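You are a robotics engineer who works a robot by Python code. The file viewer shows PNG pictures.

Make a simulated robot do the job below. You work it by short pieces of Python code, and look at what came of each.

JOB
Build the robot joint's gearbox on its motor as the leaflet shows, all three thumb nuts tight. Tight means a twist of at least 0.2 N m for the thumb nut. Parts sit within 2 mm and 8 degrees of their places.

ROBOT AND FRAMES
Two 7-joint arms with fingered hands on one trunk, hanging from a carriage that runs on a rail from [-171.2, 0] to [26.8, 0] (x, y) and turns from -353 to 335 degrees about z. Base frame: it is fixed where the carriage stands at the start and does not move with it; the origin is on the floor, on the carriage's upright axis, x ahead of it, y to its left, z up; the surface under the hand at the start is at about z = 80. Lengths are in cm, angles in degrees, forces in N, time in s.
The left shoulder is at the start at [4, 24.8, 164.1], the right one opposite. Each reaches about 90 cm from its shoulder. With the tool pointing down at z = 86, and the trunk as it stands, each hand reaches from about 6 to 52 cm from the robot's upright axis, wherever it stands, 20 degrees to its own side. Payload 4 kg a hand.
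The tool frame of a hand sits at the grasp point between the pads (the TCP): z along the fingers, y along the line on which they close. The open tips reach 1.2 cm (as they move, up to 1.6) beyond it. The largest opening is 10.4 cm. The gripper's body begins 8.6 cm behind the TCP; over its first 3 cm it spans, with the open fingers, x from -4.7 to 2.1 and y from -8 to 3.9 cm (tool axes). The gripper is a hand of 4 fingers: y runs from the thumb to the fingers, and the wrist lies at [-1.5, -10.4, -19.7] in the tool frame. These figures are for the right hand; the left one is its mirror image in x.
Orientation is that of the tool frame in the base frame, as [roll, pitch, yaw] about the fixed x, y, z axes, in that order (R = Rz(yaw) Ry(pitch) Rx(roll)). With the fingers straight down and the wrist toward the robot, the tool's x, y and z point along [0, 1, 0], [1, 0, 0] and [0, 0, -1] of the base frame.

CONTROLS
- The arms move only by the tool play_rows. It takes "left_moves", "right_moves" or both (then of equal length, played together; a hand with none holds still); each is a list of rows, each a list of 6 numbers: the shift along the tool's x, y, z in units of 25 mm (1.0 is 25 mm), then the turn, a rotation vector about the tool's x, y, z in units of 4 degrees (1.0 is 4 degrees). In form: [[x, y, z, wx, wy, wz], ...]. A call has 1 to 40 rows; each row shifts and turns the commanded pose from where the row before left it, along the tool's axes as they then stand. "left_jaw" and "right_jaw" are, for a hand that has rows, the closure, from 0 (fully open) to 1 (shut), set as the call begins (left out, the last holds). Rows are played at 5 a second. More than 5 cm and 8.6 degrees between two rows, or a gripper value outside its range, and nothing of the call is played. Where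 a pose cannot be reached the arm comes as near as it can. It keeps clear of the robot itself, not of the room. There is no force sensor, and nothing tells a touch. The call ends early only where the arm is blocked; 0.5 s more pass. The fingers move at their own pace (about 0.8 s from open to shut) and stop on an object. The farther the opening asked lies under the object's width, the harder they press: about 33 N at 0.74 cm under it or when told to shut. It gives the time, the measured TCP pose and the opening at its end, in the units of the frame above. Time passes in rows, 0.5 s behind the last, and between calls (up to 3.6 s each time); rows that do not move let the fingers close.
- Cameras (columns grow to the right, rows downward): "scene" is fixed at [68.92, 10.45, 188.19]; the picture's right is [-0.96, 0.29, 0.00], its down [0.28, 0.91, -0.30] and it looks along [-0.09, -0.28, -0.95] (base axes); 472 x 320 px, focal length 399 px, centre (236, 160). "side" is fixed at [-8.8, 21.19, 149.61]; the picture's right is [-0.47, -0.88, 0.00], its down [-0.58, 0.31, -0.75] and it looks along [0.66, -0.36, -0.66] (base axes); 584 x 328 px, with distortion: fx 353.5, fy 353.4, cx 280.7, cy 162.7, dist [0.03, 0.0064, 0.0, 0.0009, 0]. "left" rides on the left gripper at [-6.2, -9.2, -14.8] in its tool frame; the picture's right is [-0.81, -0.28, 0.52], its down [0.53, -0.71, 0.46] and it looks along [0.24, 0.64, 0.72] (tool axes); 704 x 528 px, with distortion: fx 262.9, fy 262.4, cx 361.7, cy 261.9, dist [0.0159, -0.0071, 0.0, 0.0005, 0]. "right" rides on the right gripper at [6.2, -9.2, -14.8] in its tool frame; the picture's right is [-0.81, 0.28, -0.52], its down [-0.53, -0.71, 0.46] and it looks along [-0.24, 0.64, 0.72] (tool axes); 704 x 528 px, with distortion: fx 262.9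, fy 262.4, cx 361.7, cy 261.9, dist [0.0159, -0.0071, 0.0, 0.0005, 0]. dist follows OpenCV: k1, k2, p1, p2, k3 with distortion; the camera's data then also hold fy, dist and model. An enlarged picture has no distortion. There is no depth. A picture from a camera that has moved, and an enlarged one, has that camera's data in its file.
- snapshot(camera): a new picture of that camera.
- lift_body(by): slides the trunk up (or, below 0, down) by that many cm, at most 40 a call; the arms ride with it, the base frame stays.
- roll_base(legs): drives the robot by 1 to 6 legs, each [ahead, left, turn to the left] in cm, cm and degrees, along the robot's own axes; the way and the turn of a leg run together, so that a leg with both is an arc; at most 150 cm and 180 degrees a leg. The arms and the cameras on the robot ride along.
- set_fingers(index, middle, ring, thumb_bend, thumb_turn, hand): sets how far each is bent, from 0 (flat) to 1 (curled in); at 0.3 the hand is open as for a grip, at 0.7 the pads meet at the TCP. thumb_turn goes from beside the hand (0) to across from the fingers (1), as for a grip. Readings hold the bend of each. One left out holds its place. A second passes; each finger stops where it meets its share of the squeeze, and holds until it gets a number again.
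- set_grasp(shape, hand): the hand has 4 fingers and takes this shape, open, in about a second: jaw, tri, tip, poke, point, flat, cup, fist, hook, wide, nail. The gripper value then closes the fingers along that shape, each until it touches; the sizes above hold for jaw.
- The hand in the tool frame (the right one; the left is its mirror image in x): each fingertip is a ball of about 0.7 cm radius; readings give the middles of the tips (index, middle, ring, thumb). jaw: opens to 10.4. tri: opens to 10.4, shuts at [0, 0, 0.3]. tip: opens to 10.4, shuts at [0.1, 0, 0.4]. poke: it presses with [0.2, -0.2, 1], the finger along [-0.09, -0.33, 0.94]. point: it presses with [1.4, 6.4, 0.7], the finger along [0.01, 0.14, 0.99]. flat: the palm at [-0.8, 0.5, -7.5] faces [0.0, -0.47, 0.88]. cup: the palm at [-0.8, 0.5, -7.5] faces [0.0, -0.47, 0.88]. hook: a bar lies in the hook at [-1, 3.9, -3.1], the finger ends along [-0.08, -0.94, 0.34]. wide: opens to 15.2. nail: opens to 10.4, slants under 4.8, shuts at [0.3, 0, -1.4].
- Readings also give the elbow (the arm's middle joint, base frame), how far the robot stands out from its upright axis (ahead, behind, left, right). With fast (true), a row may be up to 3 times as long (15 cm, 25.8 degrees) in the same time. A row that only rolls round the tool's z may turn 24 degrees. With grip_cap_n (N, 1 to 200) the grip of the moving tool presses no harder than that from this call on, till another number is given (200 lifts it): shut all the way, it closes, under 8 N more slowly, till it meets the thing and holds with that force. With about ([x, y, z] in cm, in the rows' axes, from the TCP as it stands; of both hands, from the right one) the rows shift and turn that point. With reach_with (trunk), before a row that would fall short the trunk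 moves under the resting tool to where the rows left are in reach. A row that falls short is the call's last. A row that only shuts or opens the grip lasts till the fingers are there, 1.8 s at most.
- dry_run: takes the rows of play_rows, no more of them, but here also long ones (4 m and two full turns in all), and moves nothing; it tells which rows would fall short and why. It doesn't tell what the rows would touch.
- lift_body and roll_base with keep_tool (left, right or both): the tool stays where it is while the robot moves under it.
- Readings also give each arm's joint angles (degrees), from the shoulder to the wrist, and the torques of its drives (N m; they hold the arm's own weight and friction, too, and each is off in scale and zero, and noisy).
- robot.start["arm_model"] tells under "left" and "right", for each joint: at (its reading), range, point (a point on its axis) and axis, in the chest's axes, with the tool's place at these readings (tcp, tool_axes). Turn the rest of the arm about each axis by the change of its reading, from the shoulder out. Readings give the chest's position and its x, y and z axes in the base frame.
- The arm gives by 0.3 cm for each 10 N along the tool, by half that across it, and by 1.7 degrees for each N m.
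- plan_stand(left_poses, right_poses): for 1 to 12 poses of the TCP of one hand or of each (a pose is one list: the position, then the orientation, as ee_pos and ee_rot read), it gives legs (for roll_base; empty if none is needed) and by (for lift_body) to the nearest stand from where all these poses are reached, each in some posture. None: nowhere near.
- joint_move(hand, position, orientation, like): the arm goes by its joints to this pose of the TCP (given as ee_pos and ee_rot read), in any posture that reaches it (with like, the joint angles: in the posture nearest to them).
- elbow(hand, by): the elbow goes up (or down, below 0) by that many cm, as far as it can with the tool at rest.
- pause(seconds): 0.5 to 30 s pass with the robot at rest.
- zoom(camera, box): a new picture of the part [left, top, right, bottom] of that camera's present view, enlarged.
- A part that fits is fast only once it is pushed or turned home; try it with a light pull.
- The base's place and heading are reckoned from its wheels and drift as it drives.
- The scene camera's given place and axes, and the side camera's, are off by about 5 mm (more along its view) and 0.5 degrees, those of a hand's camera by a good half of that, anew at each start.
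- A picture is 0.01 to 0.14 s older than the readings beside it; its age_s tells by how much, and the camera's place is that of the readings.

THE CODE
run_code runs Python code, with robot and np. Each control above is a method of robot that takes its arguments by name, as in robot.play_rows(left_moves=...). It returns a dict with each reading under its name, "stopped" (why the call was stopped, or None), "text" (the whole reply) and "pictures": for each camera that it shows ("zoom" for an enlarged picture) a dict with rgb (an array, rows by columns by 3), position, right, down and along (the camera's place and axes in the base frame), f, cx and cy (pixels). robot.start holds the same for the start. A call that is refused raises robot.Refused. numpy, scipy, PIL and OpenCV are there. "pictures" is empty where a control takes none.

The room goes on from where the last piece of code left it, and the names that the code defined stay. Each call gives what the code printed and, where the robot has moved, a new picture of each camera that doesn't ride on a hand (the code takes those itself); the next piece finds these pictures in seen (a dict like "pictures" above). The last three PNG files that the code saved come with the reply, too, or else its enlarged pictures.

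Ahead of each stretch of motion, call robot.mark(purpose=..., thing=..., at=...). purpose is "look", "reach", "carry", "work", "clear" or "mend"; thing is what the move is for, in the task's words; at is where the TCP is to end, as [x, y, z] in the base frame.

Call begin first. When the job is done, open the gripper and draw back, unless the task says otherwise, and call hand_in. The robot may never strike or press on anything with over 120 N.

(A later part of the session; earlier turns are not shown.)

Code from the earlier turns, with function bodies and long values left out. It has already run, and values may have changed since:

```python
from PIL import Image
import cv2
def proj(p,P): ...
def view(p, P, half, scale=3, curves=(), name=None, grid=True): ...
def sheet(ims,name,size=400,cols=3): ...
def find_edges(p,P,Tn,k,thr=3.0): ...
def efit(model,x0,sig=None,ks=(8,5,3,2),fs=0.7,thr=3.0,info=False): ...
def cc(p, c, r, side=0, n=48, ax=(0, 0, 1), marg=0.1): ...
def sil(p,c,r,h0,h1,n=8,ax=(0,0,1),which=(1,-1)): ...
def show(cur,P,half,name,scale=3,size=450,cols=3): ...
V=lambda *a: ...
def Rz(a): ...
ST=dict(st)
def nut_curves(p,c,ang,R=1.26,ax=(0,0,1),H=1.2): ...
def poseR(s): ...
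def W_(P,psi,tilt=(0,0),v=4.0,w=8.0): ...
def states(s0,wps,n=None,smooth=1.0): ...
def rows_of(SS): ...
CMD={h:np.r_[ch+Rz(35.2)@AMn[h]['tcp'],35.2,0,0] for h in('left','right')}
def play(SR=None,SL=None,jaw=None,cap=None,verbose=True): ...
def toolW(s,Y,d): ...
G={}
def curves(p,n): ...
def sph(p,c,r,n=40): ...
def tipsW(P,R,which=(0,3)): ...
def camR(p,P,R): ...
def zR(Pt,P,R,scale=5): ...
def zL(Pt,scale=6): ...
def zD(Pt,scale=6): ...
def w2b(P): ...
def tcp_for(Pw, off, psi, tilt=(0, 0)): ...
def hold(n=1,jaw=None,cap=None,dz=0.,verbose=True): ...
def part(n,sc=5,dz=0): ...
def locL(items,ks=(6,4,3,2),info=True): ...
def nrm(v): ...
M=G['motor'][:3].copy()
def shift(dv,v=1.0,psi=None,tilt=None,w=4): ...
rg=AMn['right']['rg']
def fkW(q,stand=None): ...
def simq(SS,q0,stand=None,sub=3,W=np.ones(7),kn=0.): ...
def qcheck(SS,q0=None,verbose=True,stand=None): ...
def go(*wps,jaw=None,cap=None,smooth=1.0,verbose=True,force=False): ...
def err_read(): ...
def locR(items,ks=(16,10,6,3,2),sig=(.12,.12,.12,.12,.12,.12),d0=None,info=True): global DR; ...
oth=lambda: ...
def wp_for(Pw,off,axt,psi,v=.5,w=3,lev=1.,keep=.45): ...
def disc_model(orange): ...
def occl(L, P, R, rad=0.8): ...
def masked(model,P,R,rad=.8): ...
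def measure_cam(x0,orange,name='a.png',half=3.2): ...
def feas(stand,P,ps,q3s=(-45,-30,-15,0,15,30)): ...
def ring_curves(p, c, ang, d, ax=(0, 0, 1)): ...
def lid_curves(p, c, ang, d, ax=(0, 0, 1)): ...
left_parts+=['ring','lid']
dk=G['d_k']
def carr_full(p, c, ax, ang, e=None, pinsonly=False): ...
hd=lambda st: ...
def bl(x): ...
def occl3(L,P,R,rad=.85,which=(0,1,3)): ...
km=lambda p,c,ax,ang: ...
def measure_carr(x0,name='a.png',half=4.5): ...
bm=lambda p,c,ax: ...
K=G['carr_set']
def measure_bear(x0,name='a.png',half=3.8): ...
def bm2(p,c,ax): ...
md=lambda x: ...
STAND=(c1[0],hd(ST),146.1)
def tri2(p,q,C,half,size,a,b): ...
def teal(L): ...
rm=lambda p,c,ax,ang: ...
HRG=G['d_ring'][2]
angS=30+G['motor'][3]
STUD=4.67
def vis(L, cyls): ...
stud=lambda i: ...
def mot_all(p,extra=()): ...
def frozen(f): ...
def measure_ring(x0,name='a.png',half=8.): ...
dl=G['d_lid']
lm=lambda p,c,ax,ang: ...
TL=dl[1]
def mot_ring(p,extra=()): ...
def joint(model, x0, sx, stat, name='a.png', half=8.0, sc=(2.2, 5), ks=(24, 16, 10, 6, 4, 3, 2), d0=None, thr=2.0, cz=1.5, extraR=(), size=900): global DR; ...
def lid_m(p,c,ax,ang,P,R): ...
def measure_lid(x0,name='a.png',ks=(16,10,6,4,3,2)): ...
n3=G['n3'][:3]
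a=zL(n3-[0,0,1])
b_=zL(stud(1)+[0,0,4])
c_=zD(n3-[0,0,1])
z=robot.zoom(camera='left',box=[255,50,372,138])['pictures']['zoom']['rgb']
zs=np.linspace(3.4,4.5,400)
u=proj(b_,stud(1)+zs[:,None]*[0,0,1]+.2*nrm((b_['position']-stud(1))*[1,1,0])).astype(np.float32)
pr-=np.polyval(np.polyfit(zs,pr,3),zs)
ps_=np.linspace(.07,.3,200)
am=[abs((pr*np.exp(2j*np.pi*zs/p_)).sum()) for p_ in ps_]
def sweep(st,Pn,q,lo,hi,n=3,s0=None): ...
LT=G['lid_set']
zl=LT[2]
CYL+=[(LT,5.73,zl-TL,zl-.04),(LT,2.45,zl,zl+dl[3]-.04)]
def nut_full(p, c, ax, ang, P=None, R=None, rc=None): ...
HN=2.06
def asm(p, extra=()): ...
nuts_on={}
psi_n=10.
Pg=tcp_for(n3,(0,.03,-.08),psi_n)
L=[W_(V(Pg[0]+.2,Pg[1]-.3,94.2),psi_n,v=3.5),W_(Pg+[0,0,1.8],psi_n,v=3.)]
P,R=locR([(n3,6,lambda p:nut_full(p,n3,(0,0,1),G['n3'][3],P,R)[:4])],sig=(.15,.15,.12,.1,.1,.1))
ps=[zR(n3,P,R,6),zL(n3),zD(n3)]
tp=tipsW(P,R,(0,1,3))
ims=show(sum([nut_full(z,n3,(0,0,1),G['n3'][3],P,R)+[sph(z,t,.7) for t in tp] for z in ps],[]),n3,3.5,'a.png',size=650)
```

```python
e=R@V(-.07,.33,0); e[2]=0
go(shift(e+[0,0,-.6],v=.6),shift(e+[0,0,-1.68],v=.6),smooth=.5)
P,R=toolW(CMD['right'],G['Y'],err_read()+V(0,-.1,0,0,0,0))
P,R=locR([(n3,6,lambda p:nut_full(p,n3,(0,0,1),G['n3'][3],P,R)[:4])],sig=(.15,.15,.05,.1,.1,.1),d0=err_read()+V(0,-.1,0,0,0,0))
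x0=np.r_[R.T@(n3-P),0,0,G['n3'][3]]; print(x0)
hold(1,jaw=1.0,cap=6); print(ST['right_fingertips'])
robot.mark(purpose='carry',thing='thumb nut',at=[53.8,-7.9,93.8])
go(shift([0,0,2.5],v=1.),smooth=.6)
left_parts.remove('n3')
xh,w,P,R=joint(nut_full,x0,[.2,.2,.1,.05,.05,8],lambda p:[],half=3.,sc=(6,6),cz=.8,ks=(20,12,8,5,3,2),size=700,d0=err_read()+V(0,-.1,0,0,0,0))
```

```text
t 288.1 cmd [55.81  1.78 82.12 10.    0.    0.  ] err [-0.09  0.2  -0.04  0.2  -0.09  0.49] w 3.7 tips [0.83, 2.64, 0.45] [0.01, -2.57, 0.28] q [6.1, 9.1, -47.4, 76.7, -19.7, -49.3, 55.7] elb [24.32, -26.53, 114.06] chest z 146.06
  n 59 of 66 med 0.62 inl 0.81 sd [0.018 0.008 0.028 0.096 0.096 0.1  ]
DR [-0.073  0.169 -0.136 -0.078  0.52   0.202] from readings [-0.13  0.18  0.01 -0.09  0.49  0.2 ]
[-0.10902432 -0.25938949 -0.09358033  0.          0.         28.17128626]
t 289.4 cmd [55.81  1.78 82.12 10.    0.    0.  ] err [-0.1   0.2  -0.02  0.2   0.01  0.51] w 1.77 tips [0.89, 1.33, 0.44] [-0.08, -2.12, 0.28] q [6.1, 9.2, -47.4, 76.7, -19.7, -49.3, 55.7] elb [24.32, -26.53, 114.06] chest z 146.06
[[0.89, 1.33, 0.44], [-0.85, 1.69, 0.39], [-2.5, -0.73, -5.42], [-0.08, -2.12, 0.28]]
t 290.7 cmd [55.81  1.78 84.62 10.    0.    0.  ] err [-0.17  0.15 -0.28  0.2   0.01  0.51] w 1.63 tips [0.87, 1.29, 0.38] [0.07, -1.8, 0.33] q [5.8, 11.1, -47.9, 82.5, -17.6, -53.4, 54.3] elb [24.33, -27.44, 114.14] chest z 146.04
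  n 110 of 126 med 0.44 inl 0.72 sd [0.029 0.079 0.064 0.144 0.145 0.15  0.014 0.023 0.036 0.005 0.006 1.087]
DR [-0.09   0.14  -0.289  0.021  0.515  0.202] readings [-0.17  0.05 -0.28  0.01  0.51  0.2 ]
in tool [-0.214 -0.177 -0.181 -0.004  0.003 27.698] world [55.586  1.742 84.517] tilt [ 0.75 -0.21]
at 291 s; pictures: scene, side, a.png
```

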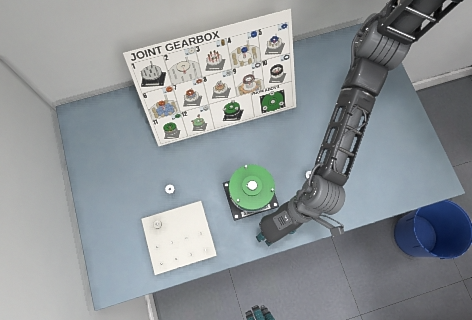

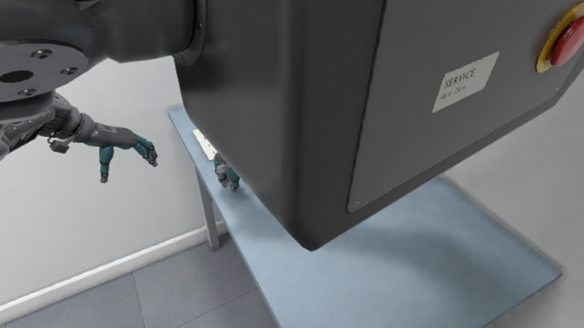

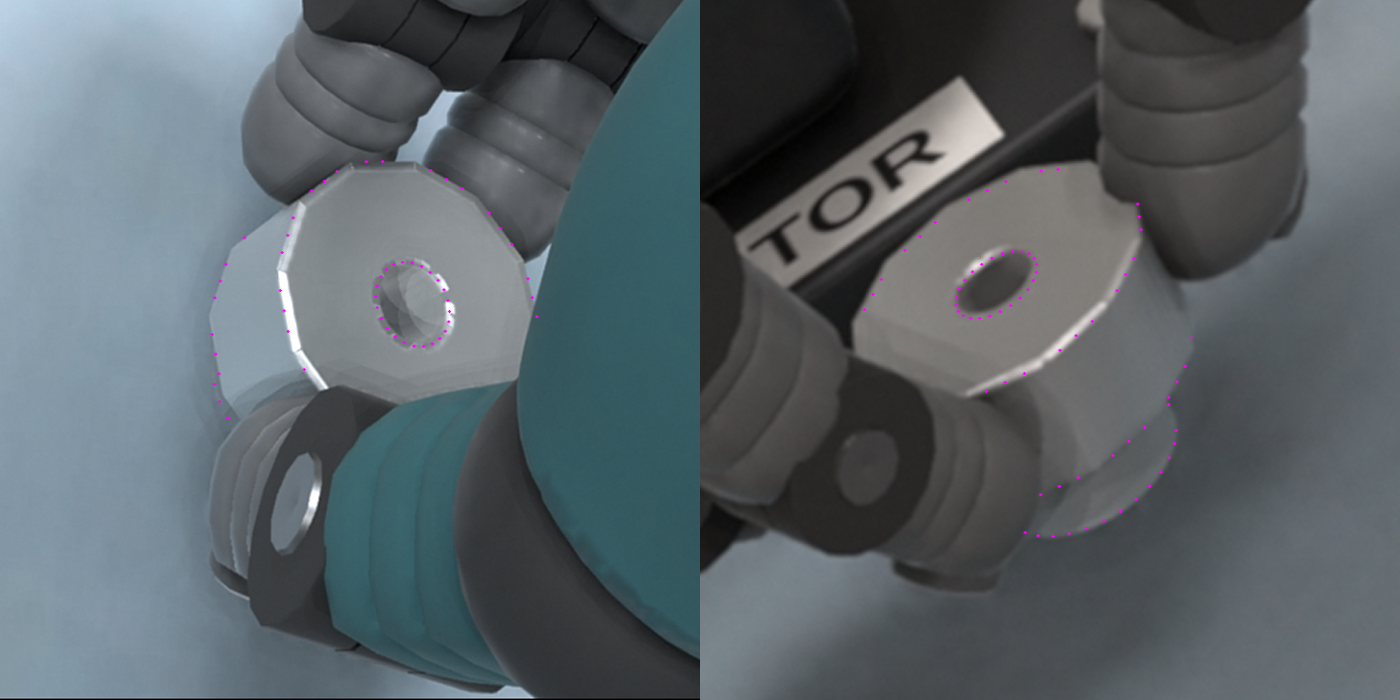

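```python
def measure_nut(x0,i,name='a.png',half=3.6,ks=(14,10,6,4,3,2),sx=(.1,.1,.08,.04,.04,6),calL=True):
    P,R=toolW(CMD['right'],G['Y'],err_read()); c_=P+R@x0[:3]; ex=[(c_,1.45,c_[2]-HN,c_[2]+.1)]+[(t,.95,t[2]-1.1,t[2]+5) for t in tipsW(P,R,(0,1,3))]
    st=lambda p:asm(p,ex)
    if calL: locL([(M+[0,0,2.5],5,frozen(st))]+[part(n,6) for n in oth()],info=False)
    x,(c,ax,ang),P,R=joint(nut_full,x0,sx,lambda p:[a for a in st(p) if a[3].any()][:0],name=None,ks=ks,sc=(6,6),cz=.8,half=half,extraR=[(M+[0,0,3],2.2,st)])
    ps=[zR(c-[0,0,.8],P,R,3.5),zL(c-[0,0,.8])]
    show(sum([nut_full(p,c,ax,ang,P,R)+st(p) for p in ps],[]),c-[0,0,1.2],half,name,size=750)
    b=c-ax*HN-stud(i); print('collar bottom from the stud',np.round(b[:2],3),'over its tip',round(b[2]-STUD,3),'over the lid',round(b[2]-HRG-TL,3)); return x,b,P,R
i_s=1
DR=V(-.08,.12,-.12,-.1,.1,.25); psi_p=15.
wp=wp_for(stud(i_s)+[0,0,STUD+.35+HN],xh[:3],V(xh[3],xh[4],-1),psi_p,v=.8,w=4,keep=1.); t=wp[0]; print(t)
s=CMD['right']
L=[W_(V(s[0]-.1,s[1]-.3,94.6),s[3]+2,t[4:],v=3.),W_(V(t[0],t[1],95.1),t[3],t[4:],v=3.),wp]
qcheck(states(CMD['right'],L)); x0=xh.copy(); x0[5]+=psi_p-s[3]
go(*L)
xh,b,P,R=measure_nut(x0,i_s)
```

```text
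[54.03037714 -7.87398519 94.55827848 15.         -0.0678755  -0.34748784]
ok  end [ -1  32 -42 113  -3 -61  45] j1min -1 j2 11 32 j4 82 112 |j5| 17 j6 -66 -53 |j7| 54 elbow y -39 step 5 rows 10
t 293.1 cmd [54.03 -7.87 94.56 15.   -0.07 -0.35] err [ 0.1   0.07 -0.13  0.1  -0.    0.22] w 1.64 tips [0.87, 1.29, 0.38] [0.07, -1.8, 0.33] q [-1.7, 31.2, -40.9, 112.4, -3.1, -60.7, 43.9] elb [21.84, -38.86, 117.23] chest z 146.06
  n 290 of 303 med 0.54 inl 0.87 sd [0.015 0.016 0.02  0.109 0.09  0.136 0.009 0.013 0.02  0.004 0.004 1.419]
DR [ 0.082  0.042 -0.157 -0.049 -0.16   0.117] readings [ 0.1   0.03 -0.07  0.1   0.33  0.2 ]
in tool [-0.228 -0.13  -0.145 -0.001  0.036 32.092] world [54.049 -8.023 94.546] tilt [1.51 0.6 ]
collar bottom from the stud [ 0.157 -0.102] over its tip 0.277 over the lid 1.659
at 293 s; pictures: scene, side, a.png
```

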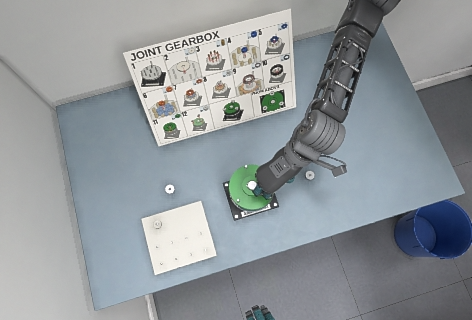

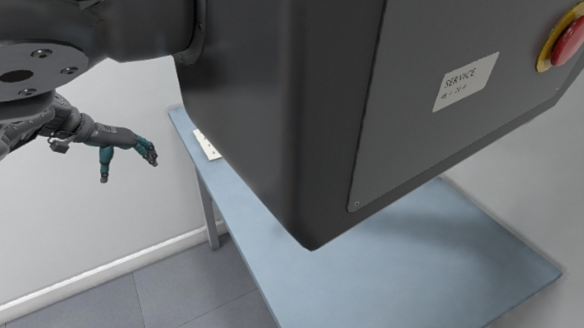

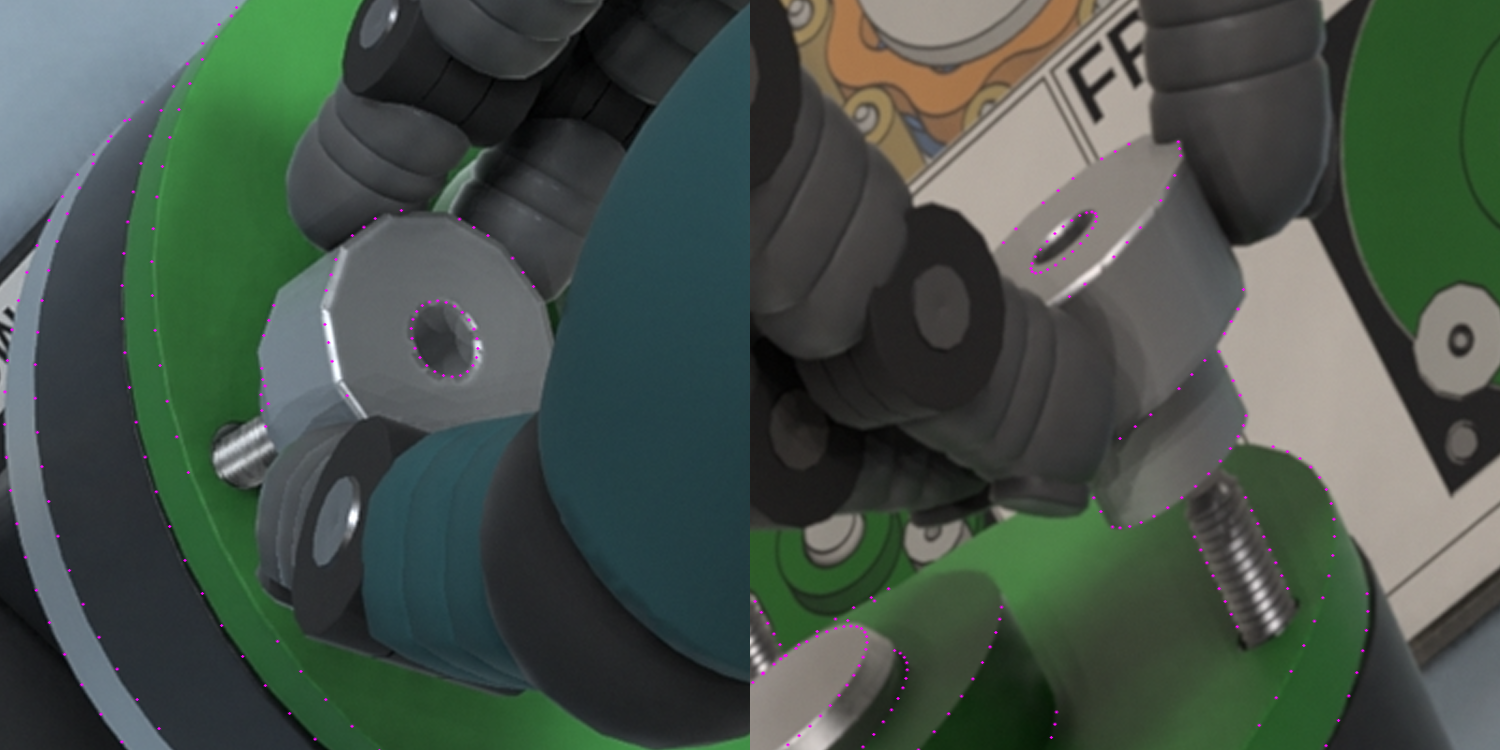

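```python
wp=wp_for(stud(i_s)+[0,0,STUD+.06+HN],xh[:3],V(xh[3],xh[4],-1),CMD['right'][3],v=.15,w=1.3,lev=.7,keep=.9); print(wp[0]-CMD['right'])
go(wp,smooth=.3)
xh,b,P,R=measure_nut(xh,i_s)
```

```text
[-0.19708747  0.08759782 -0.23720274  0.          0.41131028 -1.0725607 ]
t 294.0 cmd [53.83 -7.79 94.32 15.    0.34 -1.42] err [-0.1   0.17 -0.01  0.2  -0.11  0.55] w 1.73 tips [0.87, 1.24, 0.46] [0.02, -1.91, 0.32] q [-2.6, 31.1, -41.0, 112.6, -4.4, -59.9, 44.5] elb [21.31, -39.25, 117.25] chest z 146.06
  n 286 of 298 med 0.56 inl 0.84 sd [0.016 0.017 0.021 0.11  0.087 0.136 0.009 0.013 0.021 0.004 0.004 1.496]
DR [-0.067  0.079 -0.083 -0.163  0.324  0.193] readings [-0.1   0.13  0.05 -0.01  0.65  0.3 ]
in tool [-0.258 -0.176 -0.15  -0.048  0.006 31.117] world [53.665 -7.939 94.384] tilt [-0.06 -2.78]
collar bottom from the stud [-0.17   0.103] over its tip 0.117 over the lid 1.499
at 294 s; pictures: scene, side, a.png
```

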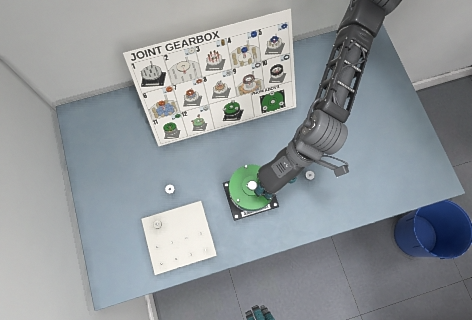

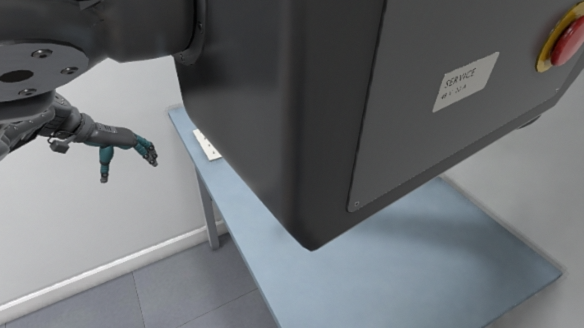

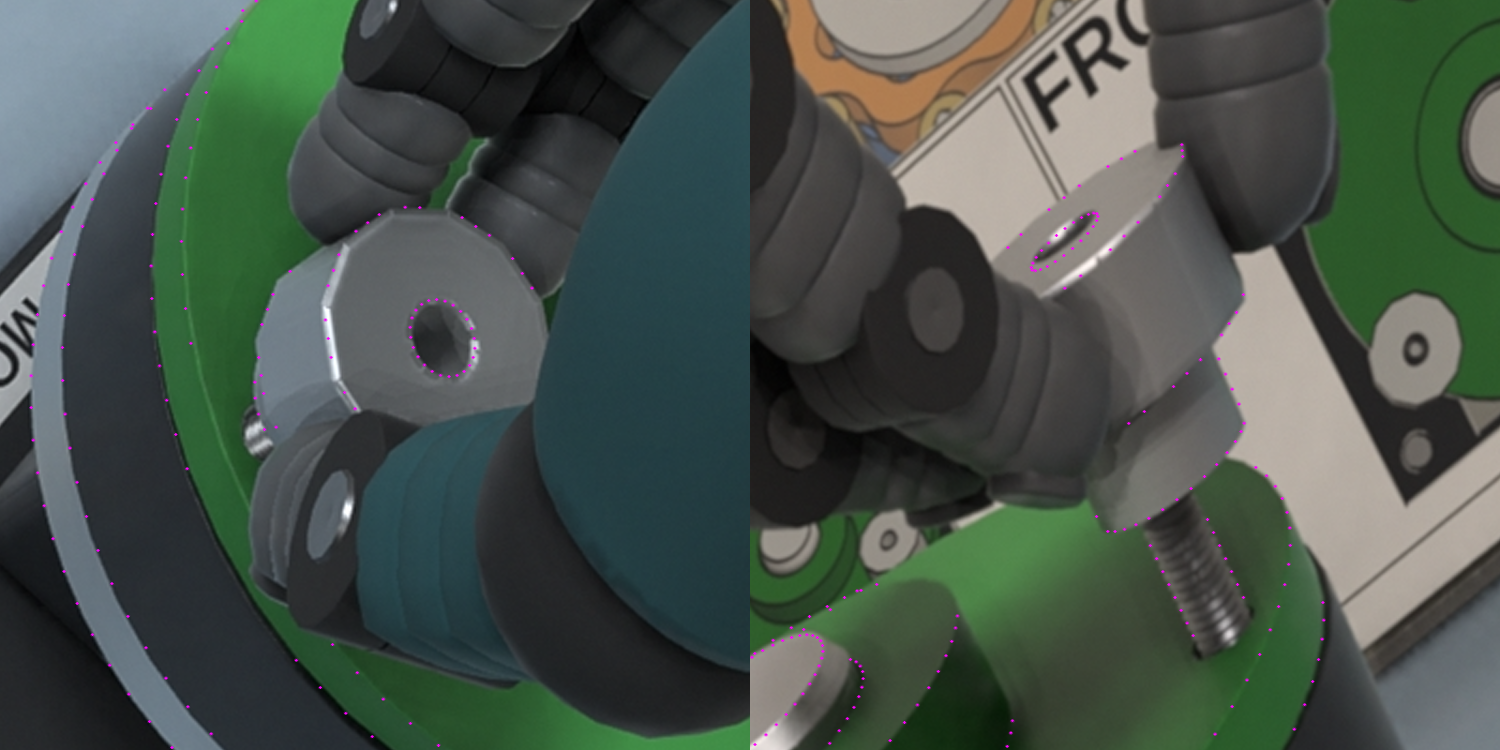

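```python
wp=wp_for(stud(i_s)+[0,0,STUD+.06+HN],xh[:3],V(xh[3],xh[4],-1),CMD['right'][3],v=.12,w=1.3,lev=.7,keep=.55); print(wp[0]-CMD['right'])
go(wp,smooth=.3)
xh,b,P,R=measure_nut(xh,i_s)
```

```text
[ 0.15634887  0.0363354  -0.13813499  0.         -1.99665205  0.14917373]
t 294.9 cmd [53.99 -7.75 94.18 15.   -1.65 -1.27] err [-0.11  0.17 -0.02  0.11  0.02  0.42] w 1.73 tips [0.87, 1.24, 0.46] [0.02, -1.91, 0.32] q [-1.7, 30.1, -41.7, 111.9, -5.6, -61.8, 43.9] elb [21.77, -38.61, 117.11] chest z 146.06
  n 286 of 298 med 0.55 inl 0.84 sd [0.015 0.016 0.019 0.106 0.088 0.133 0.008 0.012 0.019 0.004 0.004 1.411]
DR [-0.034  0.097 -0.038 -0.102  0.143  0.086] readings [-0.11  0.13  0.04  0.12  0.52  0.2 ]
in tool [-0.266 -0.167 -0.132 -0.048  0.002 31.139] world [53.866 -7.886 94.284] tilt [-0.28 -0.87]
collar bottom from the stud [0.038 0.088] over its tip 0.015 over the lid 1.397
at 295 s; pictures: scene, side, a.png
```

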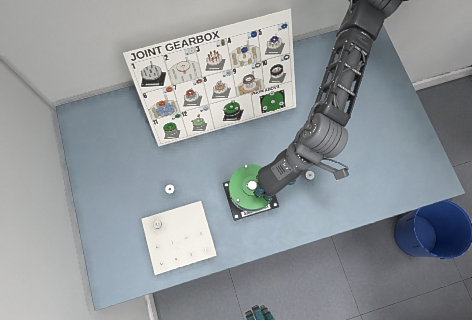

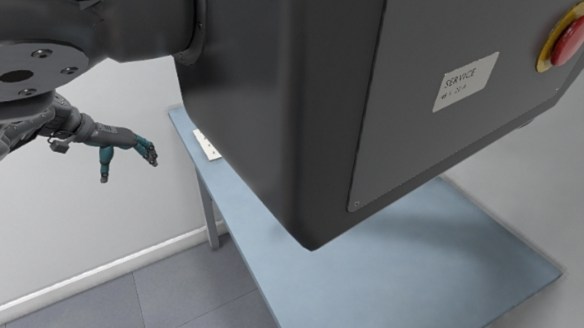

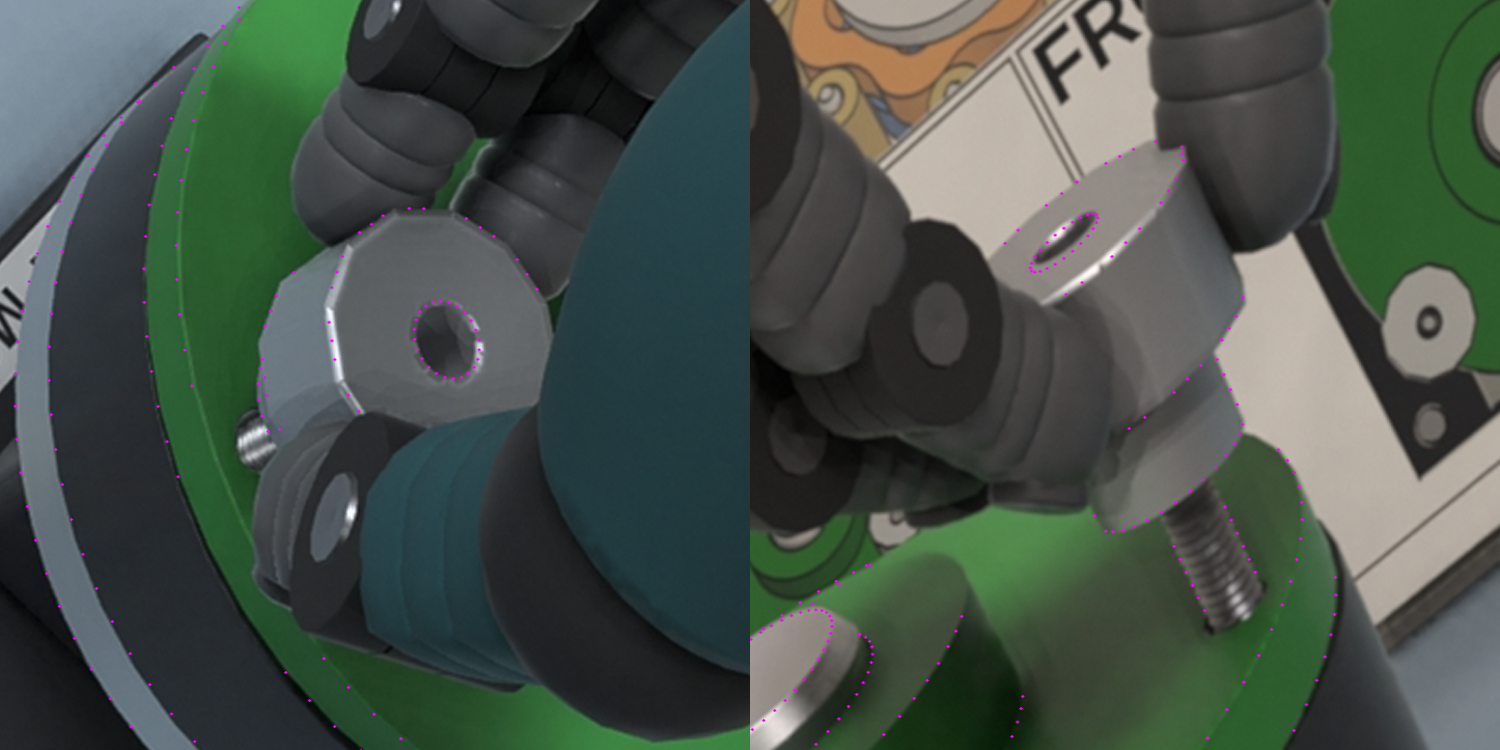

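```python
tq0=np.array(ST['right_joint torques'])
go(shift([-.015,-.055,-.08],v=.12),shift([-.015,-.055,-.5],v=.18),smooth=.3)
xh,b,P,R=measure_nut(xh,i_s); print(np.array(ST['right_joint torques'])-tq0)
```

```text
t 295.9 cmd [53.97 -7.81 93.68 15.   -1.65 -1.27] err [-0.21  0.22  0.01  0.11  0.02  0.42] w 1.74 tips [0.87, 1.24, 0.46] [0.02, -1.91, 0.32] q [-1.9, 30.0, -41.8, 111.1, -5.9, -61.0, 44.1] elb [21.6, -38.3, 117.17] chest z 146.06
  n 278 of 296 med 0.53 inl 0.88 sd [0.015 0.016 0.019 0.104 0.092 0.132 0.008 0.012 0.019 0.004 0.004 1.415]
DR [-0.1    0.136 -0.077 -0.153  0.078  0.131] readings [-0.21  0.18  0.07  0.12  0.52  0.2 ]
in tool [-0.261 -0.186 -0.159 -0.023 -0.003 30.594] world [53.763 -7.9   93.773] tilt [-1.04  0.48]
collar bottom from the stud [-0.037  0.025] over its tip -0.496 over the lid 0.885
[-0.06 -0.03 -0.27 -0.04  0.09  0.18  0.03]
at 296 s; pictures: scene, side, a.png
```

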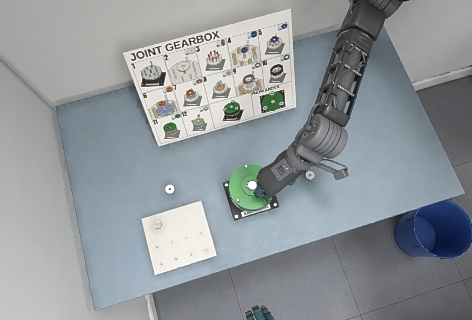

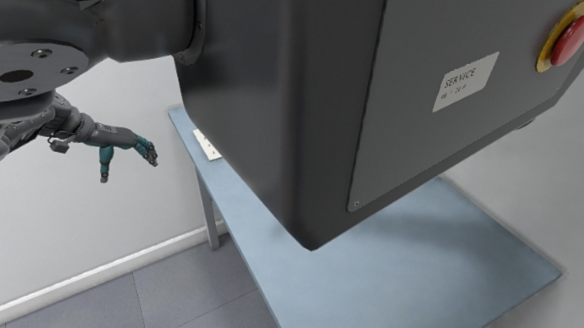

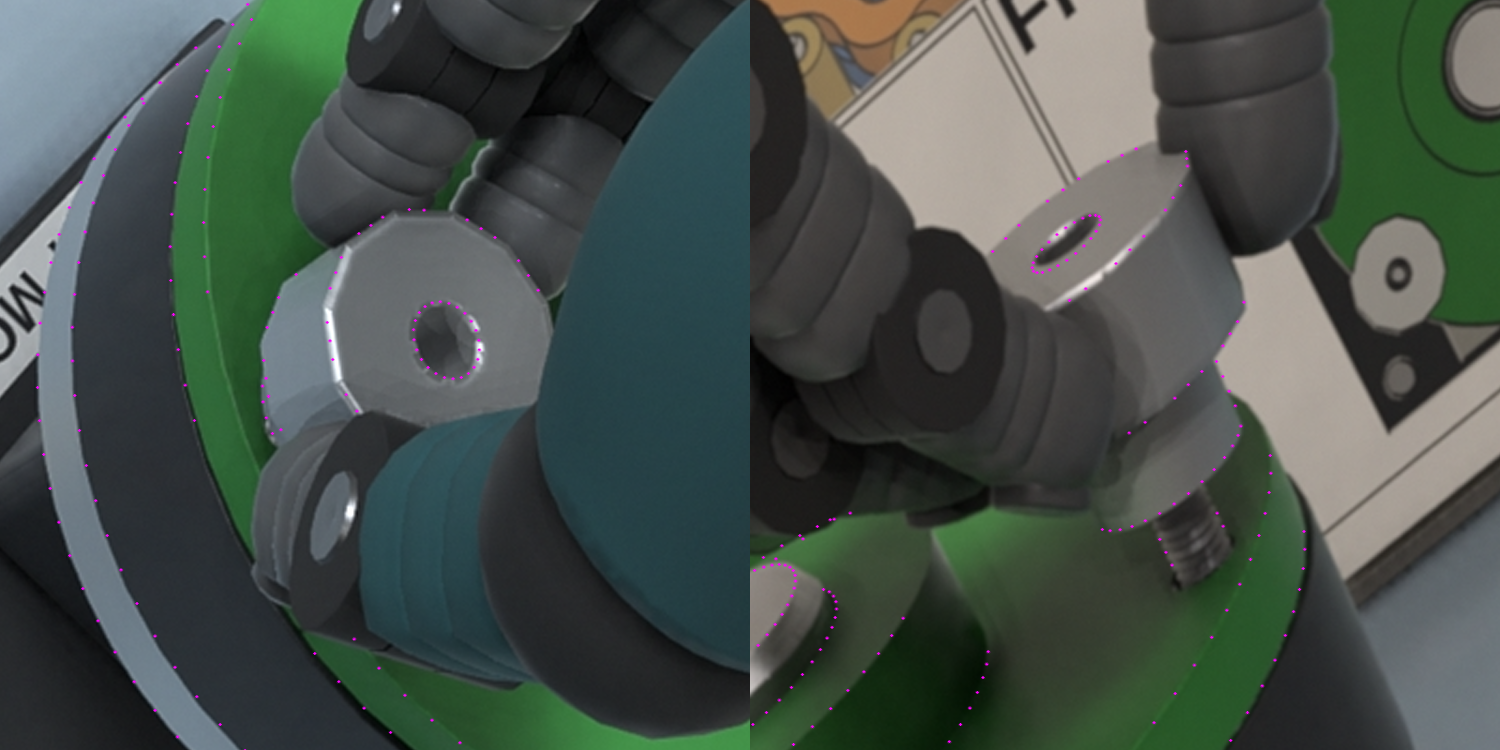

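```python
go(shift([.03,-.015,-.55],v=.18),smooth=.3)
xh,b,P,R=measure_nut(xh,i_s); print(np.array(ST['right_joint torques'])-tq0)
```

```text
t 297.2 cmd [54.   -7.82 93.13 15.   -1.65 -1.27] err [0.04 0.15 0.1  0.11 0.02 0.42] w 1.62 tips [0.87, 1.24, 0.46] [0.12, -1.86, 0.31] q [-1.9, 29.8, -41.9, 110.2, -6.1, -60.3, 44.2] elb [21.68, -38.21, 117.1] chest z 146.07
  n 271 of 291 med 0.53 inl 0.86 sd [0.015 0.015 0.02  0.105 0.094 0.134 0.009 0.013 0.02  0.004 0.005 1.459]
DR [-0.047  0.119 -0.015 -0.129  0.068  0.133] readings [0.04 0.11 0.16 0.12 0.52 0.2 ]
in tool [-0.274 -0.187 -0.194 -0.023  0.024 29.971] world [53.849 -7.945 93.32 ] tilt [0.49 0.85]
collar bottom from the stud [-0.007 -0.033] over its tip -0.949 over the lid 0.432
[-0.85  0.76 -0.48 -0.94  0.04  0.    0.04]
at 297 s; pictures: scene, side, a.png
```

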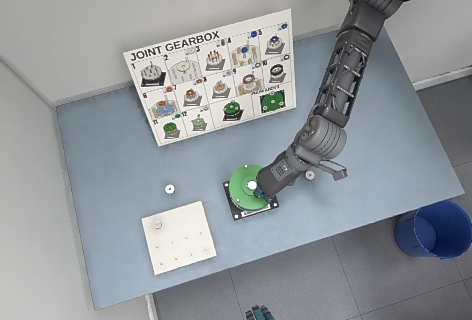

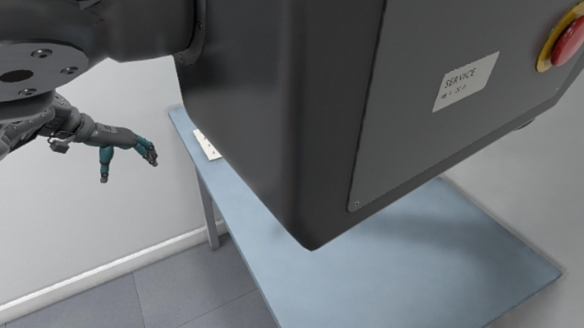

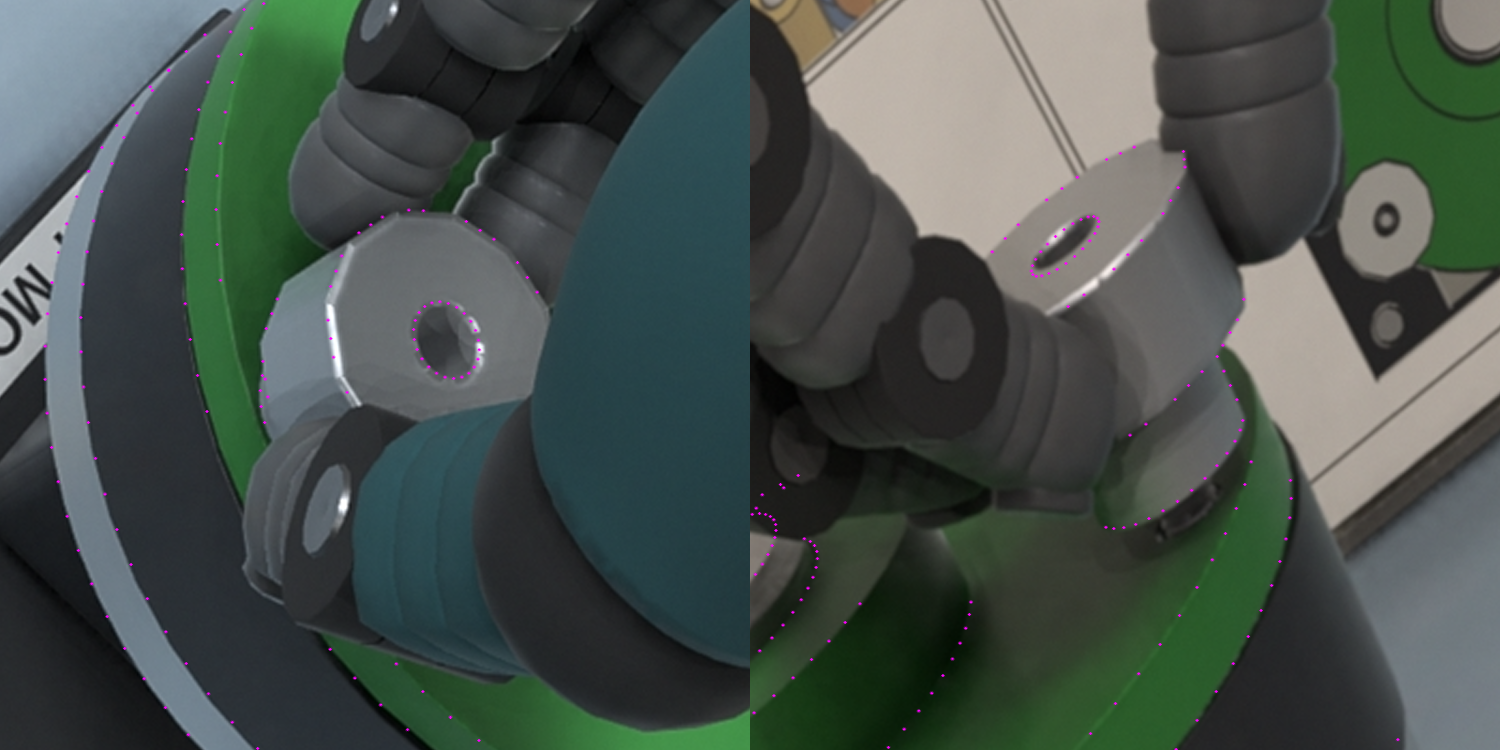

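```python
def arc(A0,A1,off,ps0,ps1,w=14.,tilt0=(0,0),lift=0.,ease=1.):
    # turn about the upright through the tool point off, which goes from A0 to A1 (commanded frame)
    Tt=abs(ps1-ps0)/w; N=int(np.ceil(Tt+2*ease)); tt=np.linspace(0,Tt+2*ease,N+1)-ease; o=np.linspace(-ease,ease,21)
    f=np.array([np.clip((t+o)/Tt,0,1).mean() for t in tt]); f[0]=0; f[-1]=1; out=[]
    for a in f:
        ps=ps0+(ps1-ps0)*a; tl=(Rz(ps-ps0)@V(*tilt0,0))[:2]; s=np.r_[0,0,0,ps,tl]
        d=min(a,1-a)*abs(ps1-ps0)
        s[:3]=A0+(A1-A0)*a-poseR(s)@off+[0,0,lift*np.sin(min(1,d/28)*np.pi/2)]; out.append(s)
    return np.array(out)
def checked(SS,**kw):
    q,bad=qcheck(SS,verbose=False)
    t=robot.dry_run(right_moves=rows_of(SS))['text']
    if not t.startswith('every row'): print(t); raise RuntimeError('not in reach')
    return play(SS,**kw)
robot.mark(purpose='work',thing='thumb nut',at=[float(v) for v in np.round(CMD['right'][:3],1)])
s=CMD['right']; off=xh[:3].copy(); A0=s[:3]+poseR(s)@off
SS=arc(A0,A0-[0,0,.05],off,s[3],-30,w=10,tilt0=s[4:])
checked(SS,cap=10,jaw=1.0)
x0=xh.copy(); x0[5]-=45
xh,b,P,R=measure_nut(x0,i_s); print(ST['right_joint torques'])
```

```text
t 299.1 cmd [ 54.19  -7.99  93.08 -30.    -2.07   0.27] err [-0.13  0.44  0.09  0.31 -0.02  0.11] w 1.63 tips [0.87, 1.24, 0.46] [0.04, -1.87, 0.26] q [-2.5, 11.7, -39.5, 102.5, -29.8, -86.1, 76.8] elb [20.29, -28.85, 114.18] chest z 146.06
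  n 320 of 343 med 0.4 inl 0.82 sd [0.012 0.016 0.022 0.101 0.09  0.135 0.01  0.016 0.026 0.004 0.005 1.439]
DR [-0.058  0.176  0.014 -0.157  0.076  0.4  ] readings [-0.13  0.4   0.15  0.09  0.22  0.41]
in tool [ -0.333  -0.146  -0.204  -0.029   0.012 -13.84 ] world [53.845 -7.96  93.311] tilt [0.12 0.43]
collar bottom from the stud [ 0.003 -0.033] over its tip -0.959 over the lid 0.423
[6.39, -1.62, 0.92, 6.95, -0.38, -0.02, -0.11]
at 299 s; pictures: scene, side, a.png
```

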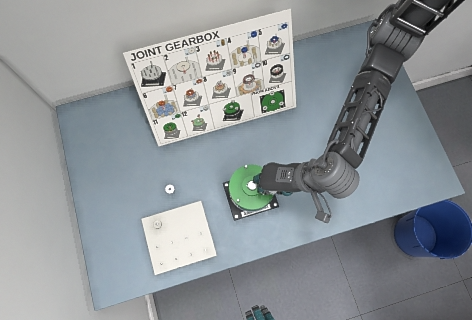

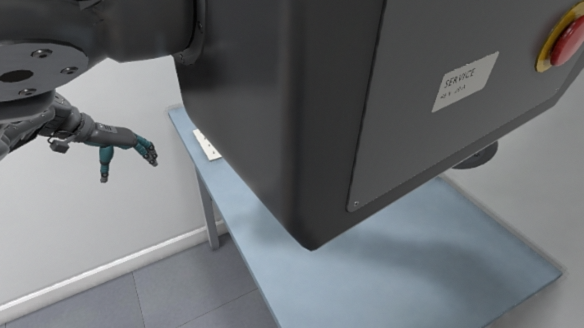

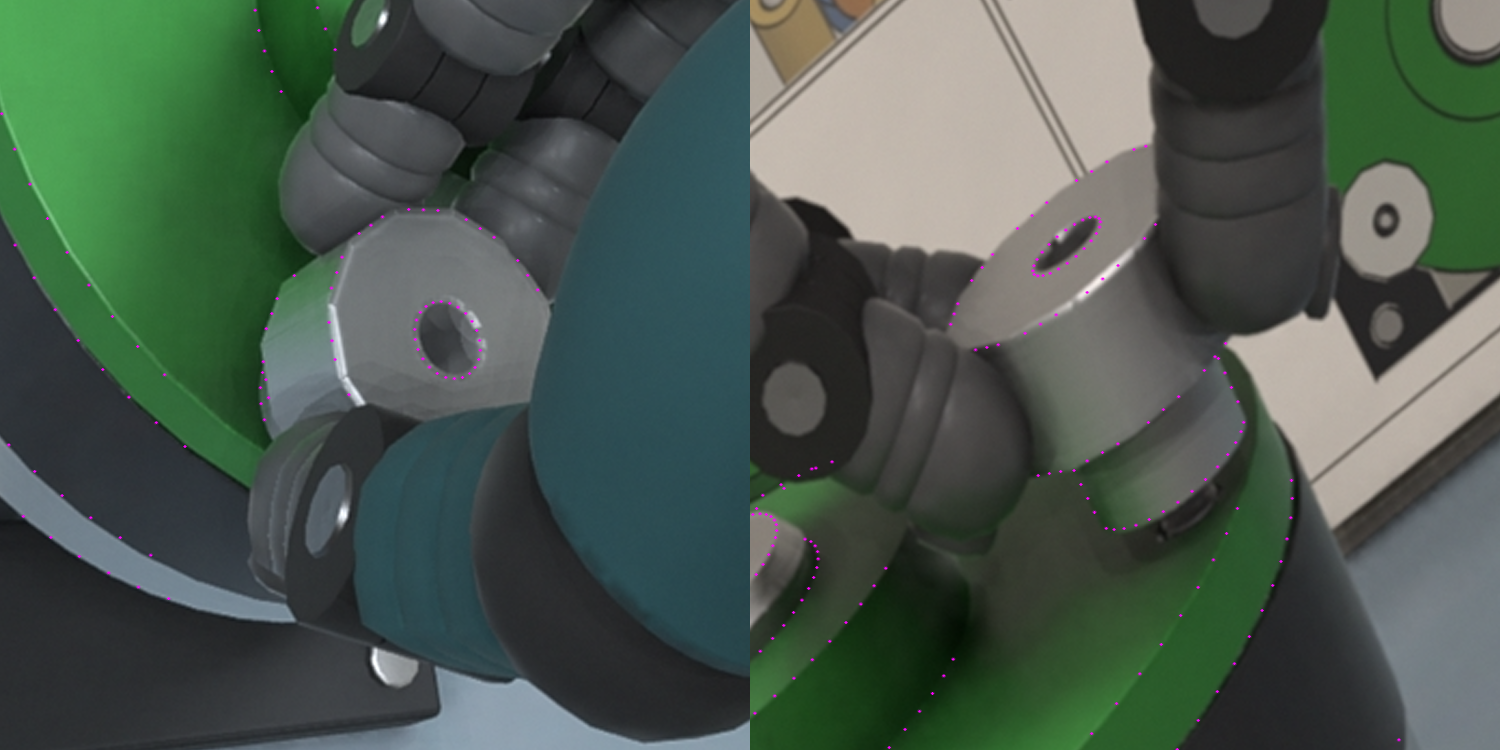

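```python
OFFN=V(-.06,-.08,-.02)
DRpsi={-30:V(-.06,.15,0.),180:V(-.03,0,0.)}
def Acmd(i,h,ps):
    ks=sorted(DRpsi); d=np.array([np.interp(ps,ks,[DRpsi[k][j] for k in ks]) for j in range(3)])
    return w2b(stud(i)+[0,0,HRG+TL+h+HN]-d)
def blend(SS,n=3):
    d=CMD['right']-SS[0]; f=np.clip(1-np.arange(len(SS))/n,0,1); return SS+f[:,None]*d
def back(i,h,ps1,jaw=.66,w=19,lift=.7):
    s=CMD['right']; SS=blend(arc(Acmd(i,h,s[3]),Acmd(i,h,ps1),OFFN,s[3],ps1,w=w,lift=lift))
    SS=np.vstack([s,SS]); return checked(SS,jaw=jaw)
def nut_seen(i,h,ang,name='a.png',ks=(10,6,4,3,2),half=3.6):
    # the nut on its stud (height over the lid, turn) and the hand's pose
    global DR
    s=CMD['right']; d0=err_read()+V(0,-.04,.03,0,0,0); P,R=toolW(s,G['Y'],d0); c0=stud(i)+[0,0,HRG+TL+h+HN]
    ex=[(c0,1.45,c0[2]-HN,c0[2]+.1)]+[(t,.95,t[2]-1.1,t[2]+5) for t in tipsW(P,R,(0,1,3))]; st=lambda p:asm(p,ex)
    locL([(M+[0,0,2.5],5,frozen(st))]+[part(n,6) for n in oth()],info=False)
    pr=zR(c0-[0,0,.8],P,R,6); pw=zR(M+[0,0,3],P,R,2.2); pl=zL(c0-[0,0,.8]); Sw=st(pw); up=V(0,0,1)
    best=None
    for a0 in ([ang] if ang is not None else [0,10,20]):
        mR=[a[3] for a in nut_full(pr,c0,up,a0,P,R)]; mL=[a[3] for a in vis(nut_full(pl,c0,up,a0,P,R),CYL[-2:]+[CYL[3]]+[(stud(j),1.35,zl,zl+nuts_on[j]) for j in nuts_on if j!=i])]
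        def md(y):
            P,R=toolW(s,G['Y'],y[:6]); p=camR(pr,P,R); q=camR(pw,P,R); c=c0+y[6:9]
            return [(p,a[1],a[2],m) for a,m in zip(nut_full(p,c,up,y[9]),mR)]+[(pl,a[1],a[2],m) for a,m in zip(nut_full(pl,c,up,y[9]),mL)]+[(q,)+a[1:] for a in Sw]
        y=efit(md,np.r_[d0,0,0,0,a0],[.12,.12,.12,.2,.2,.2,.02,.02,.1,10],ks=ks,thr=2.)
        cur_=md(y)[:4]; sc=0
        for a in cur_:
            e,n,ok=find_edges(a[0],a[1],a[2],3,2.); r=((np.atleast_2d(proj(a[0],a[1]))-e)*n).sum(1); sc+=np.sum(np.exp(-(r[ok&a[3]]/1.2)**2))
        if best is None or sc>best[0]: best=(sc,y,md(y))
    sc,y,L=best; DR=y[:6].copy(); P,R=toolW(s,G['Y'],DR); c=c0+y[6:9]
    print('psi',round(s[3],1),'DR',np.round(DR,2),'nut over the lid',round(h+y[8],3),'xy',np.round(y[6:8],2),'turn',round(y[9],1),'rel hand',round((y[9]-s[3]-DR[5])%30,1),'in tool',np.round(R.T@(c-P),2),'score',round(sc))
    if name: show([a for a in L if a[0]['rgb'] is not pw['rgb']],c-[0,0,1],half,name,size=650)
    return h+y[8],y[9],R.T@(c-P)
hN=.42; angN=xh[5]
robot.mark(purpose='work',thing='thumb nut',at=[float(v) for v in np.round(Acmd(1,hN,175),1)])
back(1,hN,175.)
hN,angN,o=nut_seen(1,hN,angN); print(ST['right_fingertips'],ST["right joints allow a turn about the tool's z of"])
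```

```text
Traceback (most recent call last):
  File "code171", line 36, in <module>
    back(1,hN,175.)
    ~~~~^^^^^^^^^^^
  File "code171", line 11, in back
    SS=np.vstack([s,SS]); return checked(SS,jaw=jaw)
                                 ~~~~~~~^^^^^^^^^^^^
  File "code170", line 15, in checked
    return play(SS,**kw)
  File "code17", line 13, in play
    r=upd(robot.play_rows(**kw))
          ~~~~~~~~~~~~~~~^^^^^^
Refused: row 3 steps farther than a row can; nothing moved
at 299 s; pictures: scene, side
```

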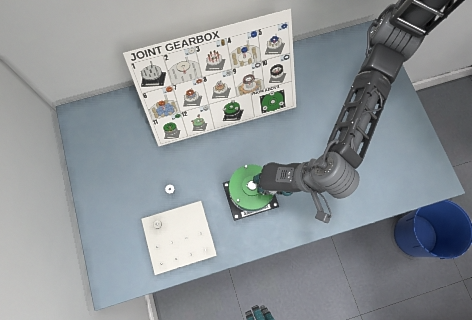

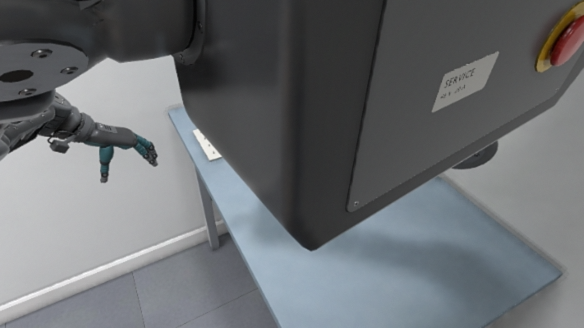

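```python
_rows_of=rows_of
def rows_of(SS): return [[round(v,6)+0. for v in r] for r in _rows_of(SS)]
OFFN=V(0,0,-.02)
def stroke(A1,ps1,w=15.,lift=0.,wait=1,mid=.5):
    s=CMD['right'].copy(); D=ps1-s[3]; sg=np.sign(D); n=int(np.ceil((abs(D)-24)/w)); inc=[4,8]+[(abs(D)-24)/n]*n+[8,4]
    e=np.r_[A1-poseR(np.r_[0,0,0,ps1,0,0])@OFFN,ps1,0,0]; m=s[:3]+(e[:3]-s[:3])*mid+[0,0,lift]
    out=[s]*(1+wait); ps=s[3]
    for k,d in enumerate(inc):
        ps+=sg*d
        if k==0: out.append(np.r_[(s[:3]+m)/2,ps,s[4:]/2])
        elif k<len(inc)-2: out.append(np.r_[m,ps,0,0])
        elif k==len(inc)-2: out.append(np.r_[(m+e[:3])/2,ps,0,0])
        else: out.append(e)
    return np.array(out)
def back(i,h,ps1,jaw=.66,w=20,lift=.7): return checked(stroke(Acmd(i,h,ps1),ps1,w,lift),jaw=jaw)
def turn(i,h,ps1,cap=10,w=15): return checked(stroke(Acmd(i,h,ps1),ps1,w,0),jaw=1.0,cap=cap)
back(1,hN,175.)
hN,angN,o=nut_seen(1,hN,angN); print(ST['right_fingertips'],ST["right joints allow a turn about the tool's z of"])
```

```text
t 303.4 cmd [ 53.86  -8.01  93.29 175.     0.     0.  ] err [-0.13  0.25 -0.08  0.2   0.13  0.39] w 3.52 tips [0.87, 2.49, 0.37] [0.0, -2.62, 0.36] q [50.5, 24.6, -82.7, 69.4, 90.5, -90.0, -126.2] elb [44.08, -32.2, 126.86] chest z 146.07
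psi 175.0 DR [-0.17  0.12 -0.05  0.36  0.76  0.15] nut over the lid 0.429 xy [ 0.01 -0.  ] turn -13.3 rel hand 21.6 in tool [ 0.1  -0.16 -0.08] score 42
[[0.87, 2.49, 0.37], [-0.79, 2.43, 0.34], [-2.62, -0.67, -5.49], [0.0, -2.62, 0.36]] [270.0, -70.0]
at 303 s; pictures: scene, side, a.png
```

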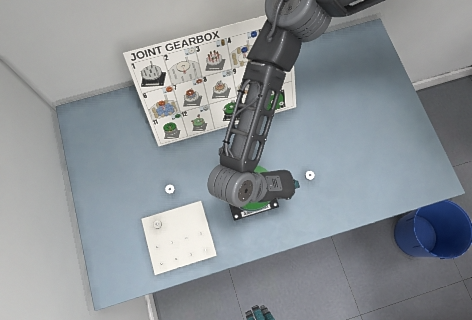

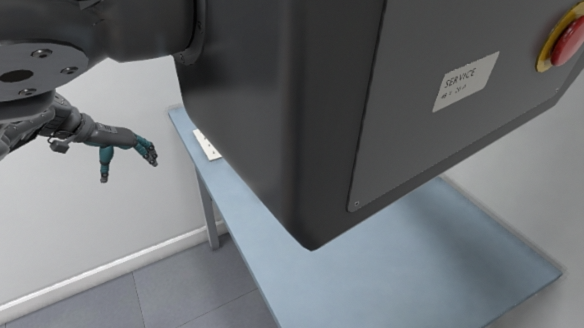

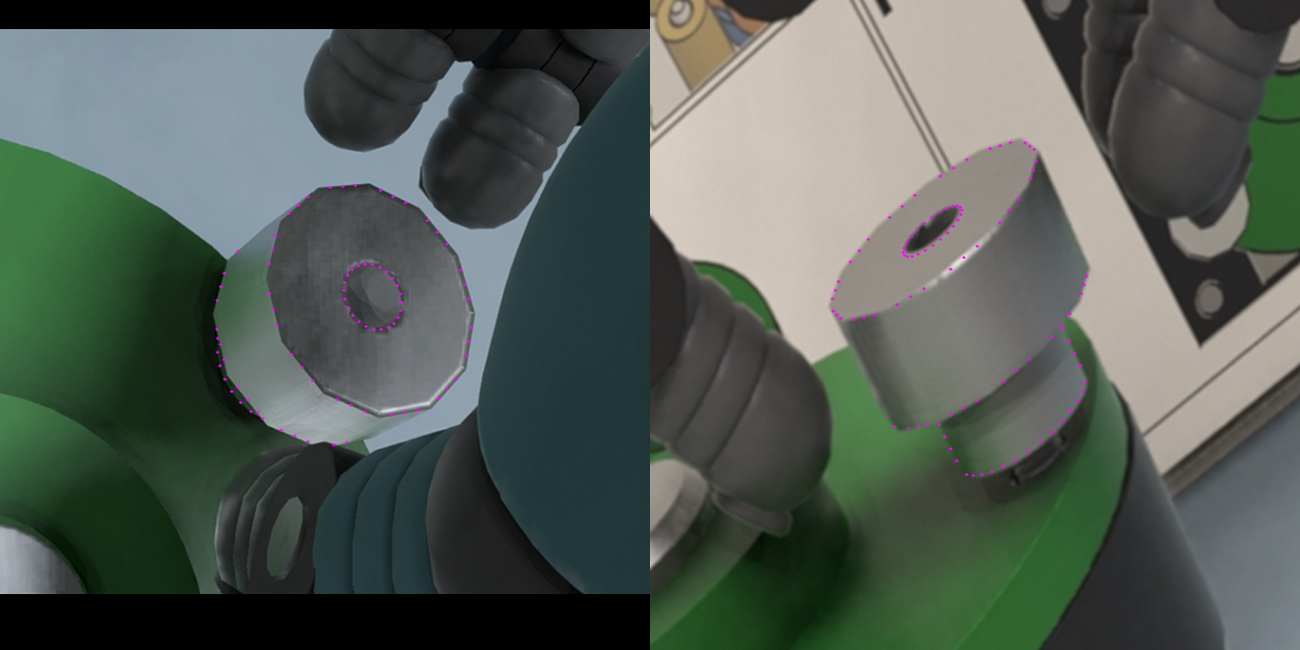

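```python
DRpsi={-30:V(-.06,.15,0.),180:V(-.14,.12,-.04)}
turn(1,hN-.12,-30.)
h2,angN,o=nut_seen(1,hN-.08,angN-205); print('drop',hN-h2,ST['right_joint torques'],ST['right_fingertips']); hN=h2
```

```text
t 308.1 cmd [ 53.89  -8.16  93.18 -30.     0.     0.  ] err [-0.09 -0.1  -0.04  0.4   0.1   0.17] w 1.59 tips [0.81, 1.52, 0.47] [-0.03, -1.81, 0.3] q [-2.2, 15.1, -40.6, 104.4, -26.2, -85.5, 79.2] elb [20.59, -30.72, 114.35] chest z 146.05
psi -30.0 DR [ 0.03 -0.12 -0.1  -0.05 -0.09  0.46] nut over the lid 0.362 xy [ 0.01 -0.  ] turn -214.4 rel hand 25.1 in tool [ 0.19 -0.21 -0.17] score 32
drop 0.06791686566826127 [6.73, -3.12, 0.16, 7.33, -0.32, 0.3, -0.03] [[0.81, 1.52, 0.47], [-0.8, 1.26, 0.39], [-2.55, -0.37, -6.55], [-0.03, -1.81, 0.3]]
at 308 s; pictures: scene, side, a.png
```

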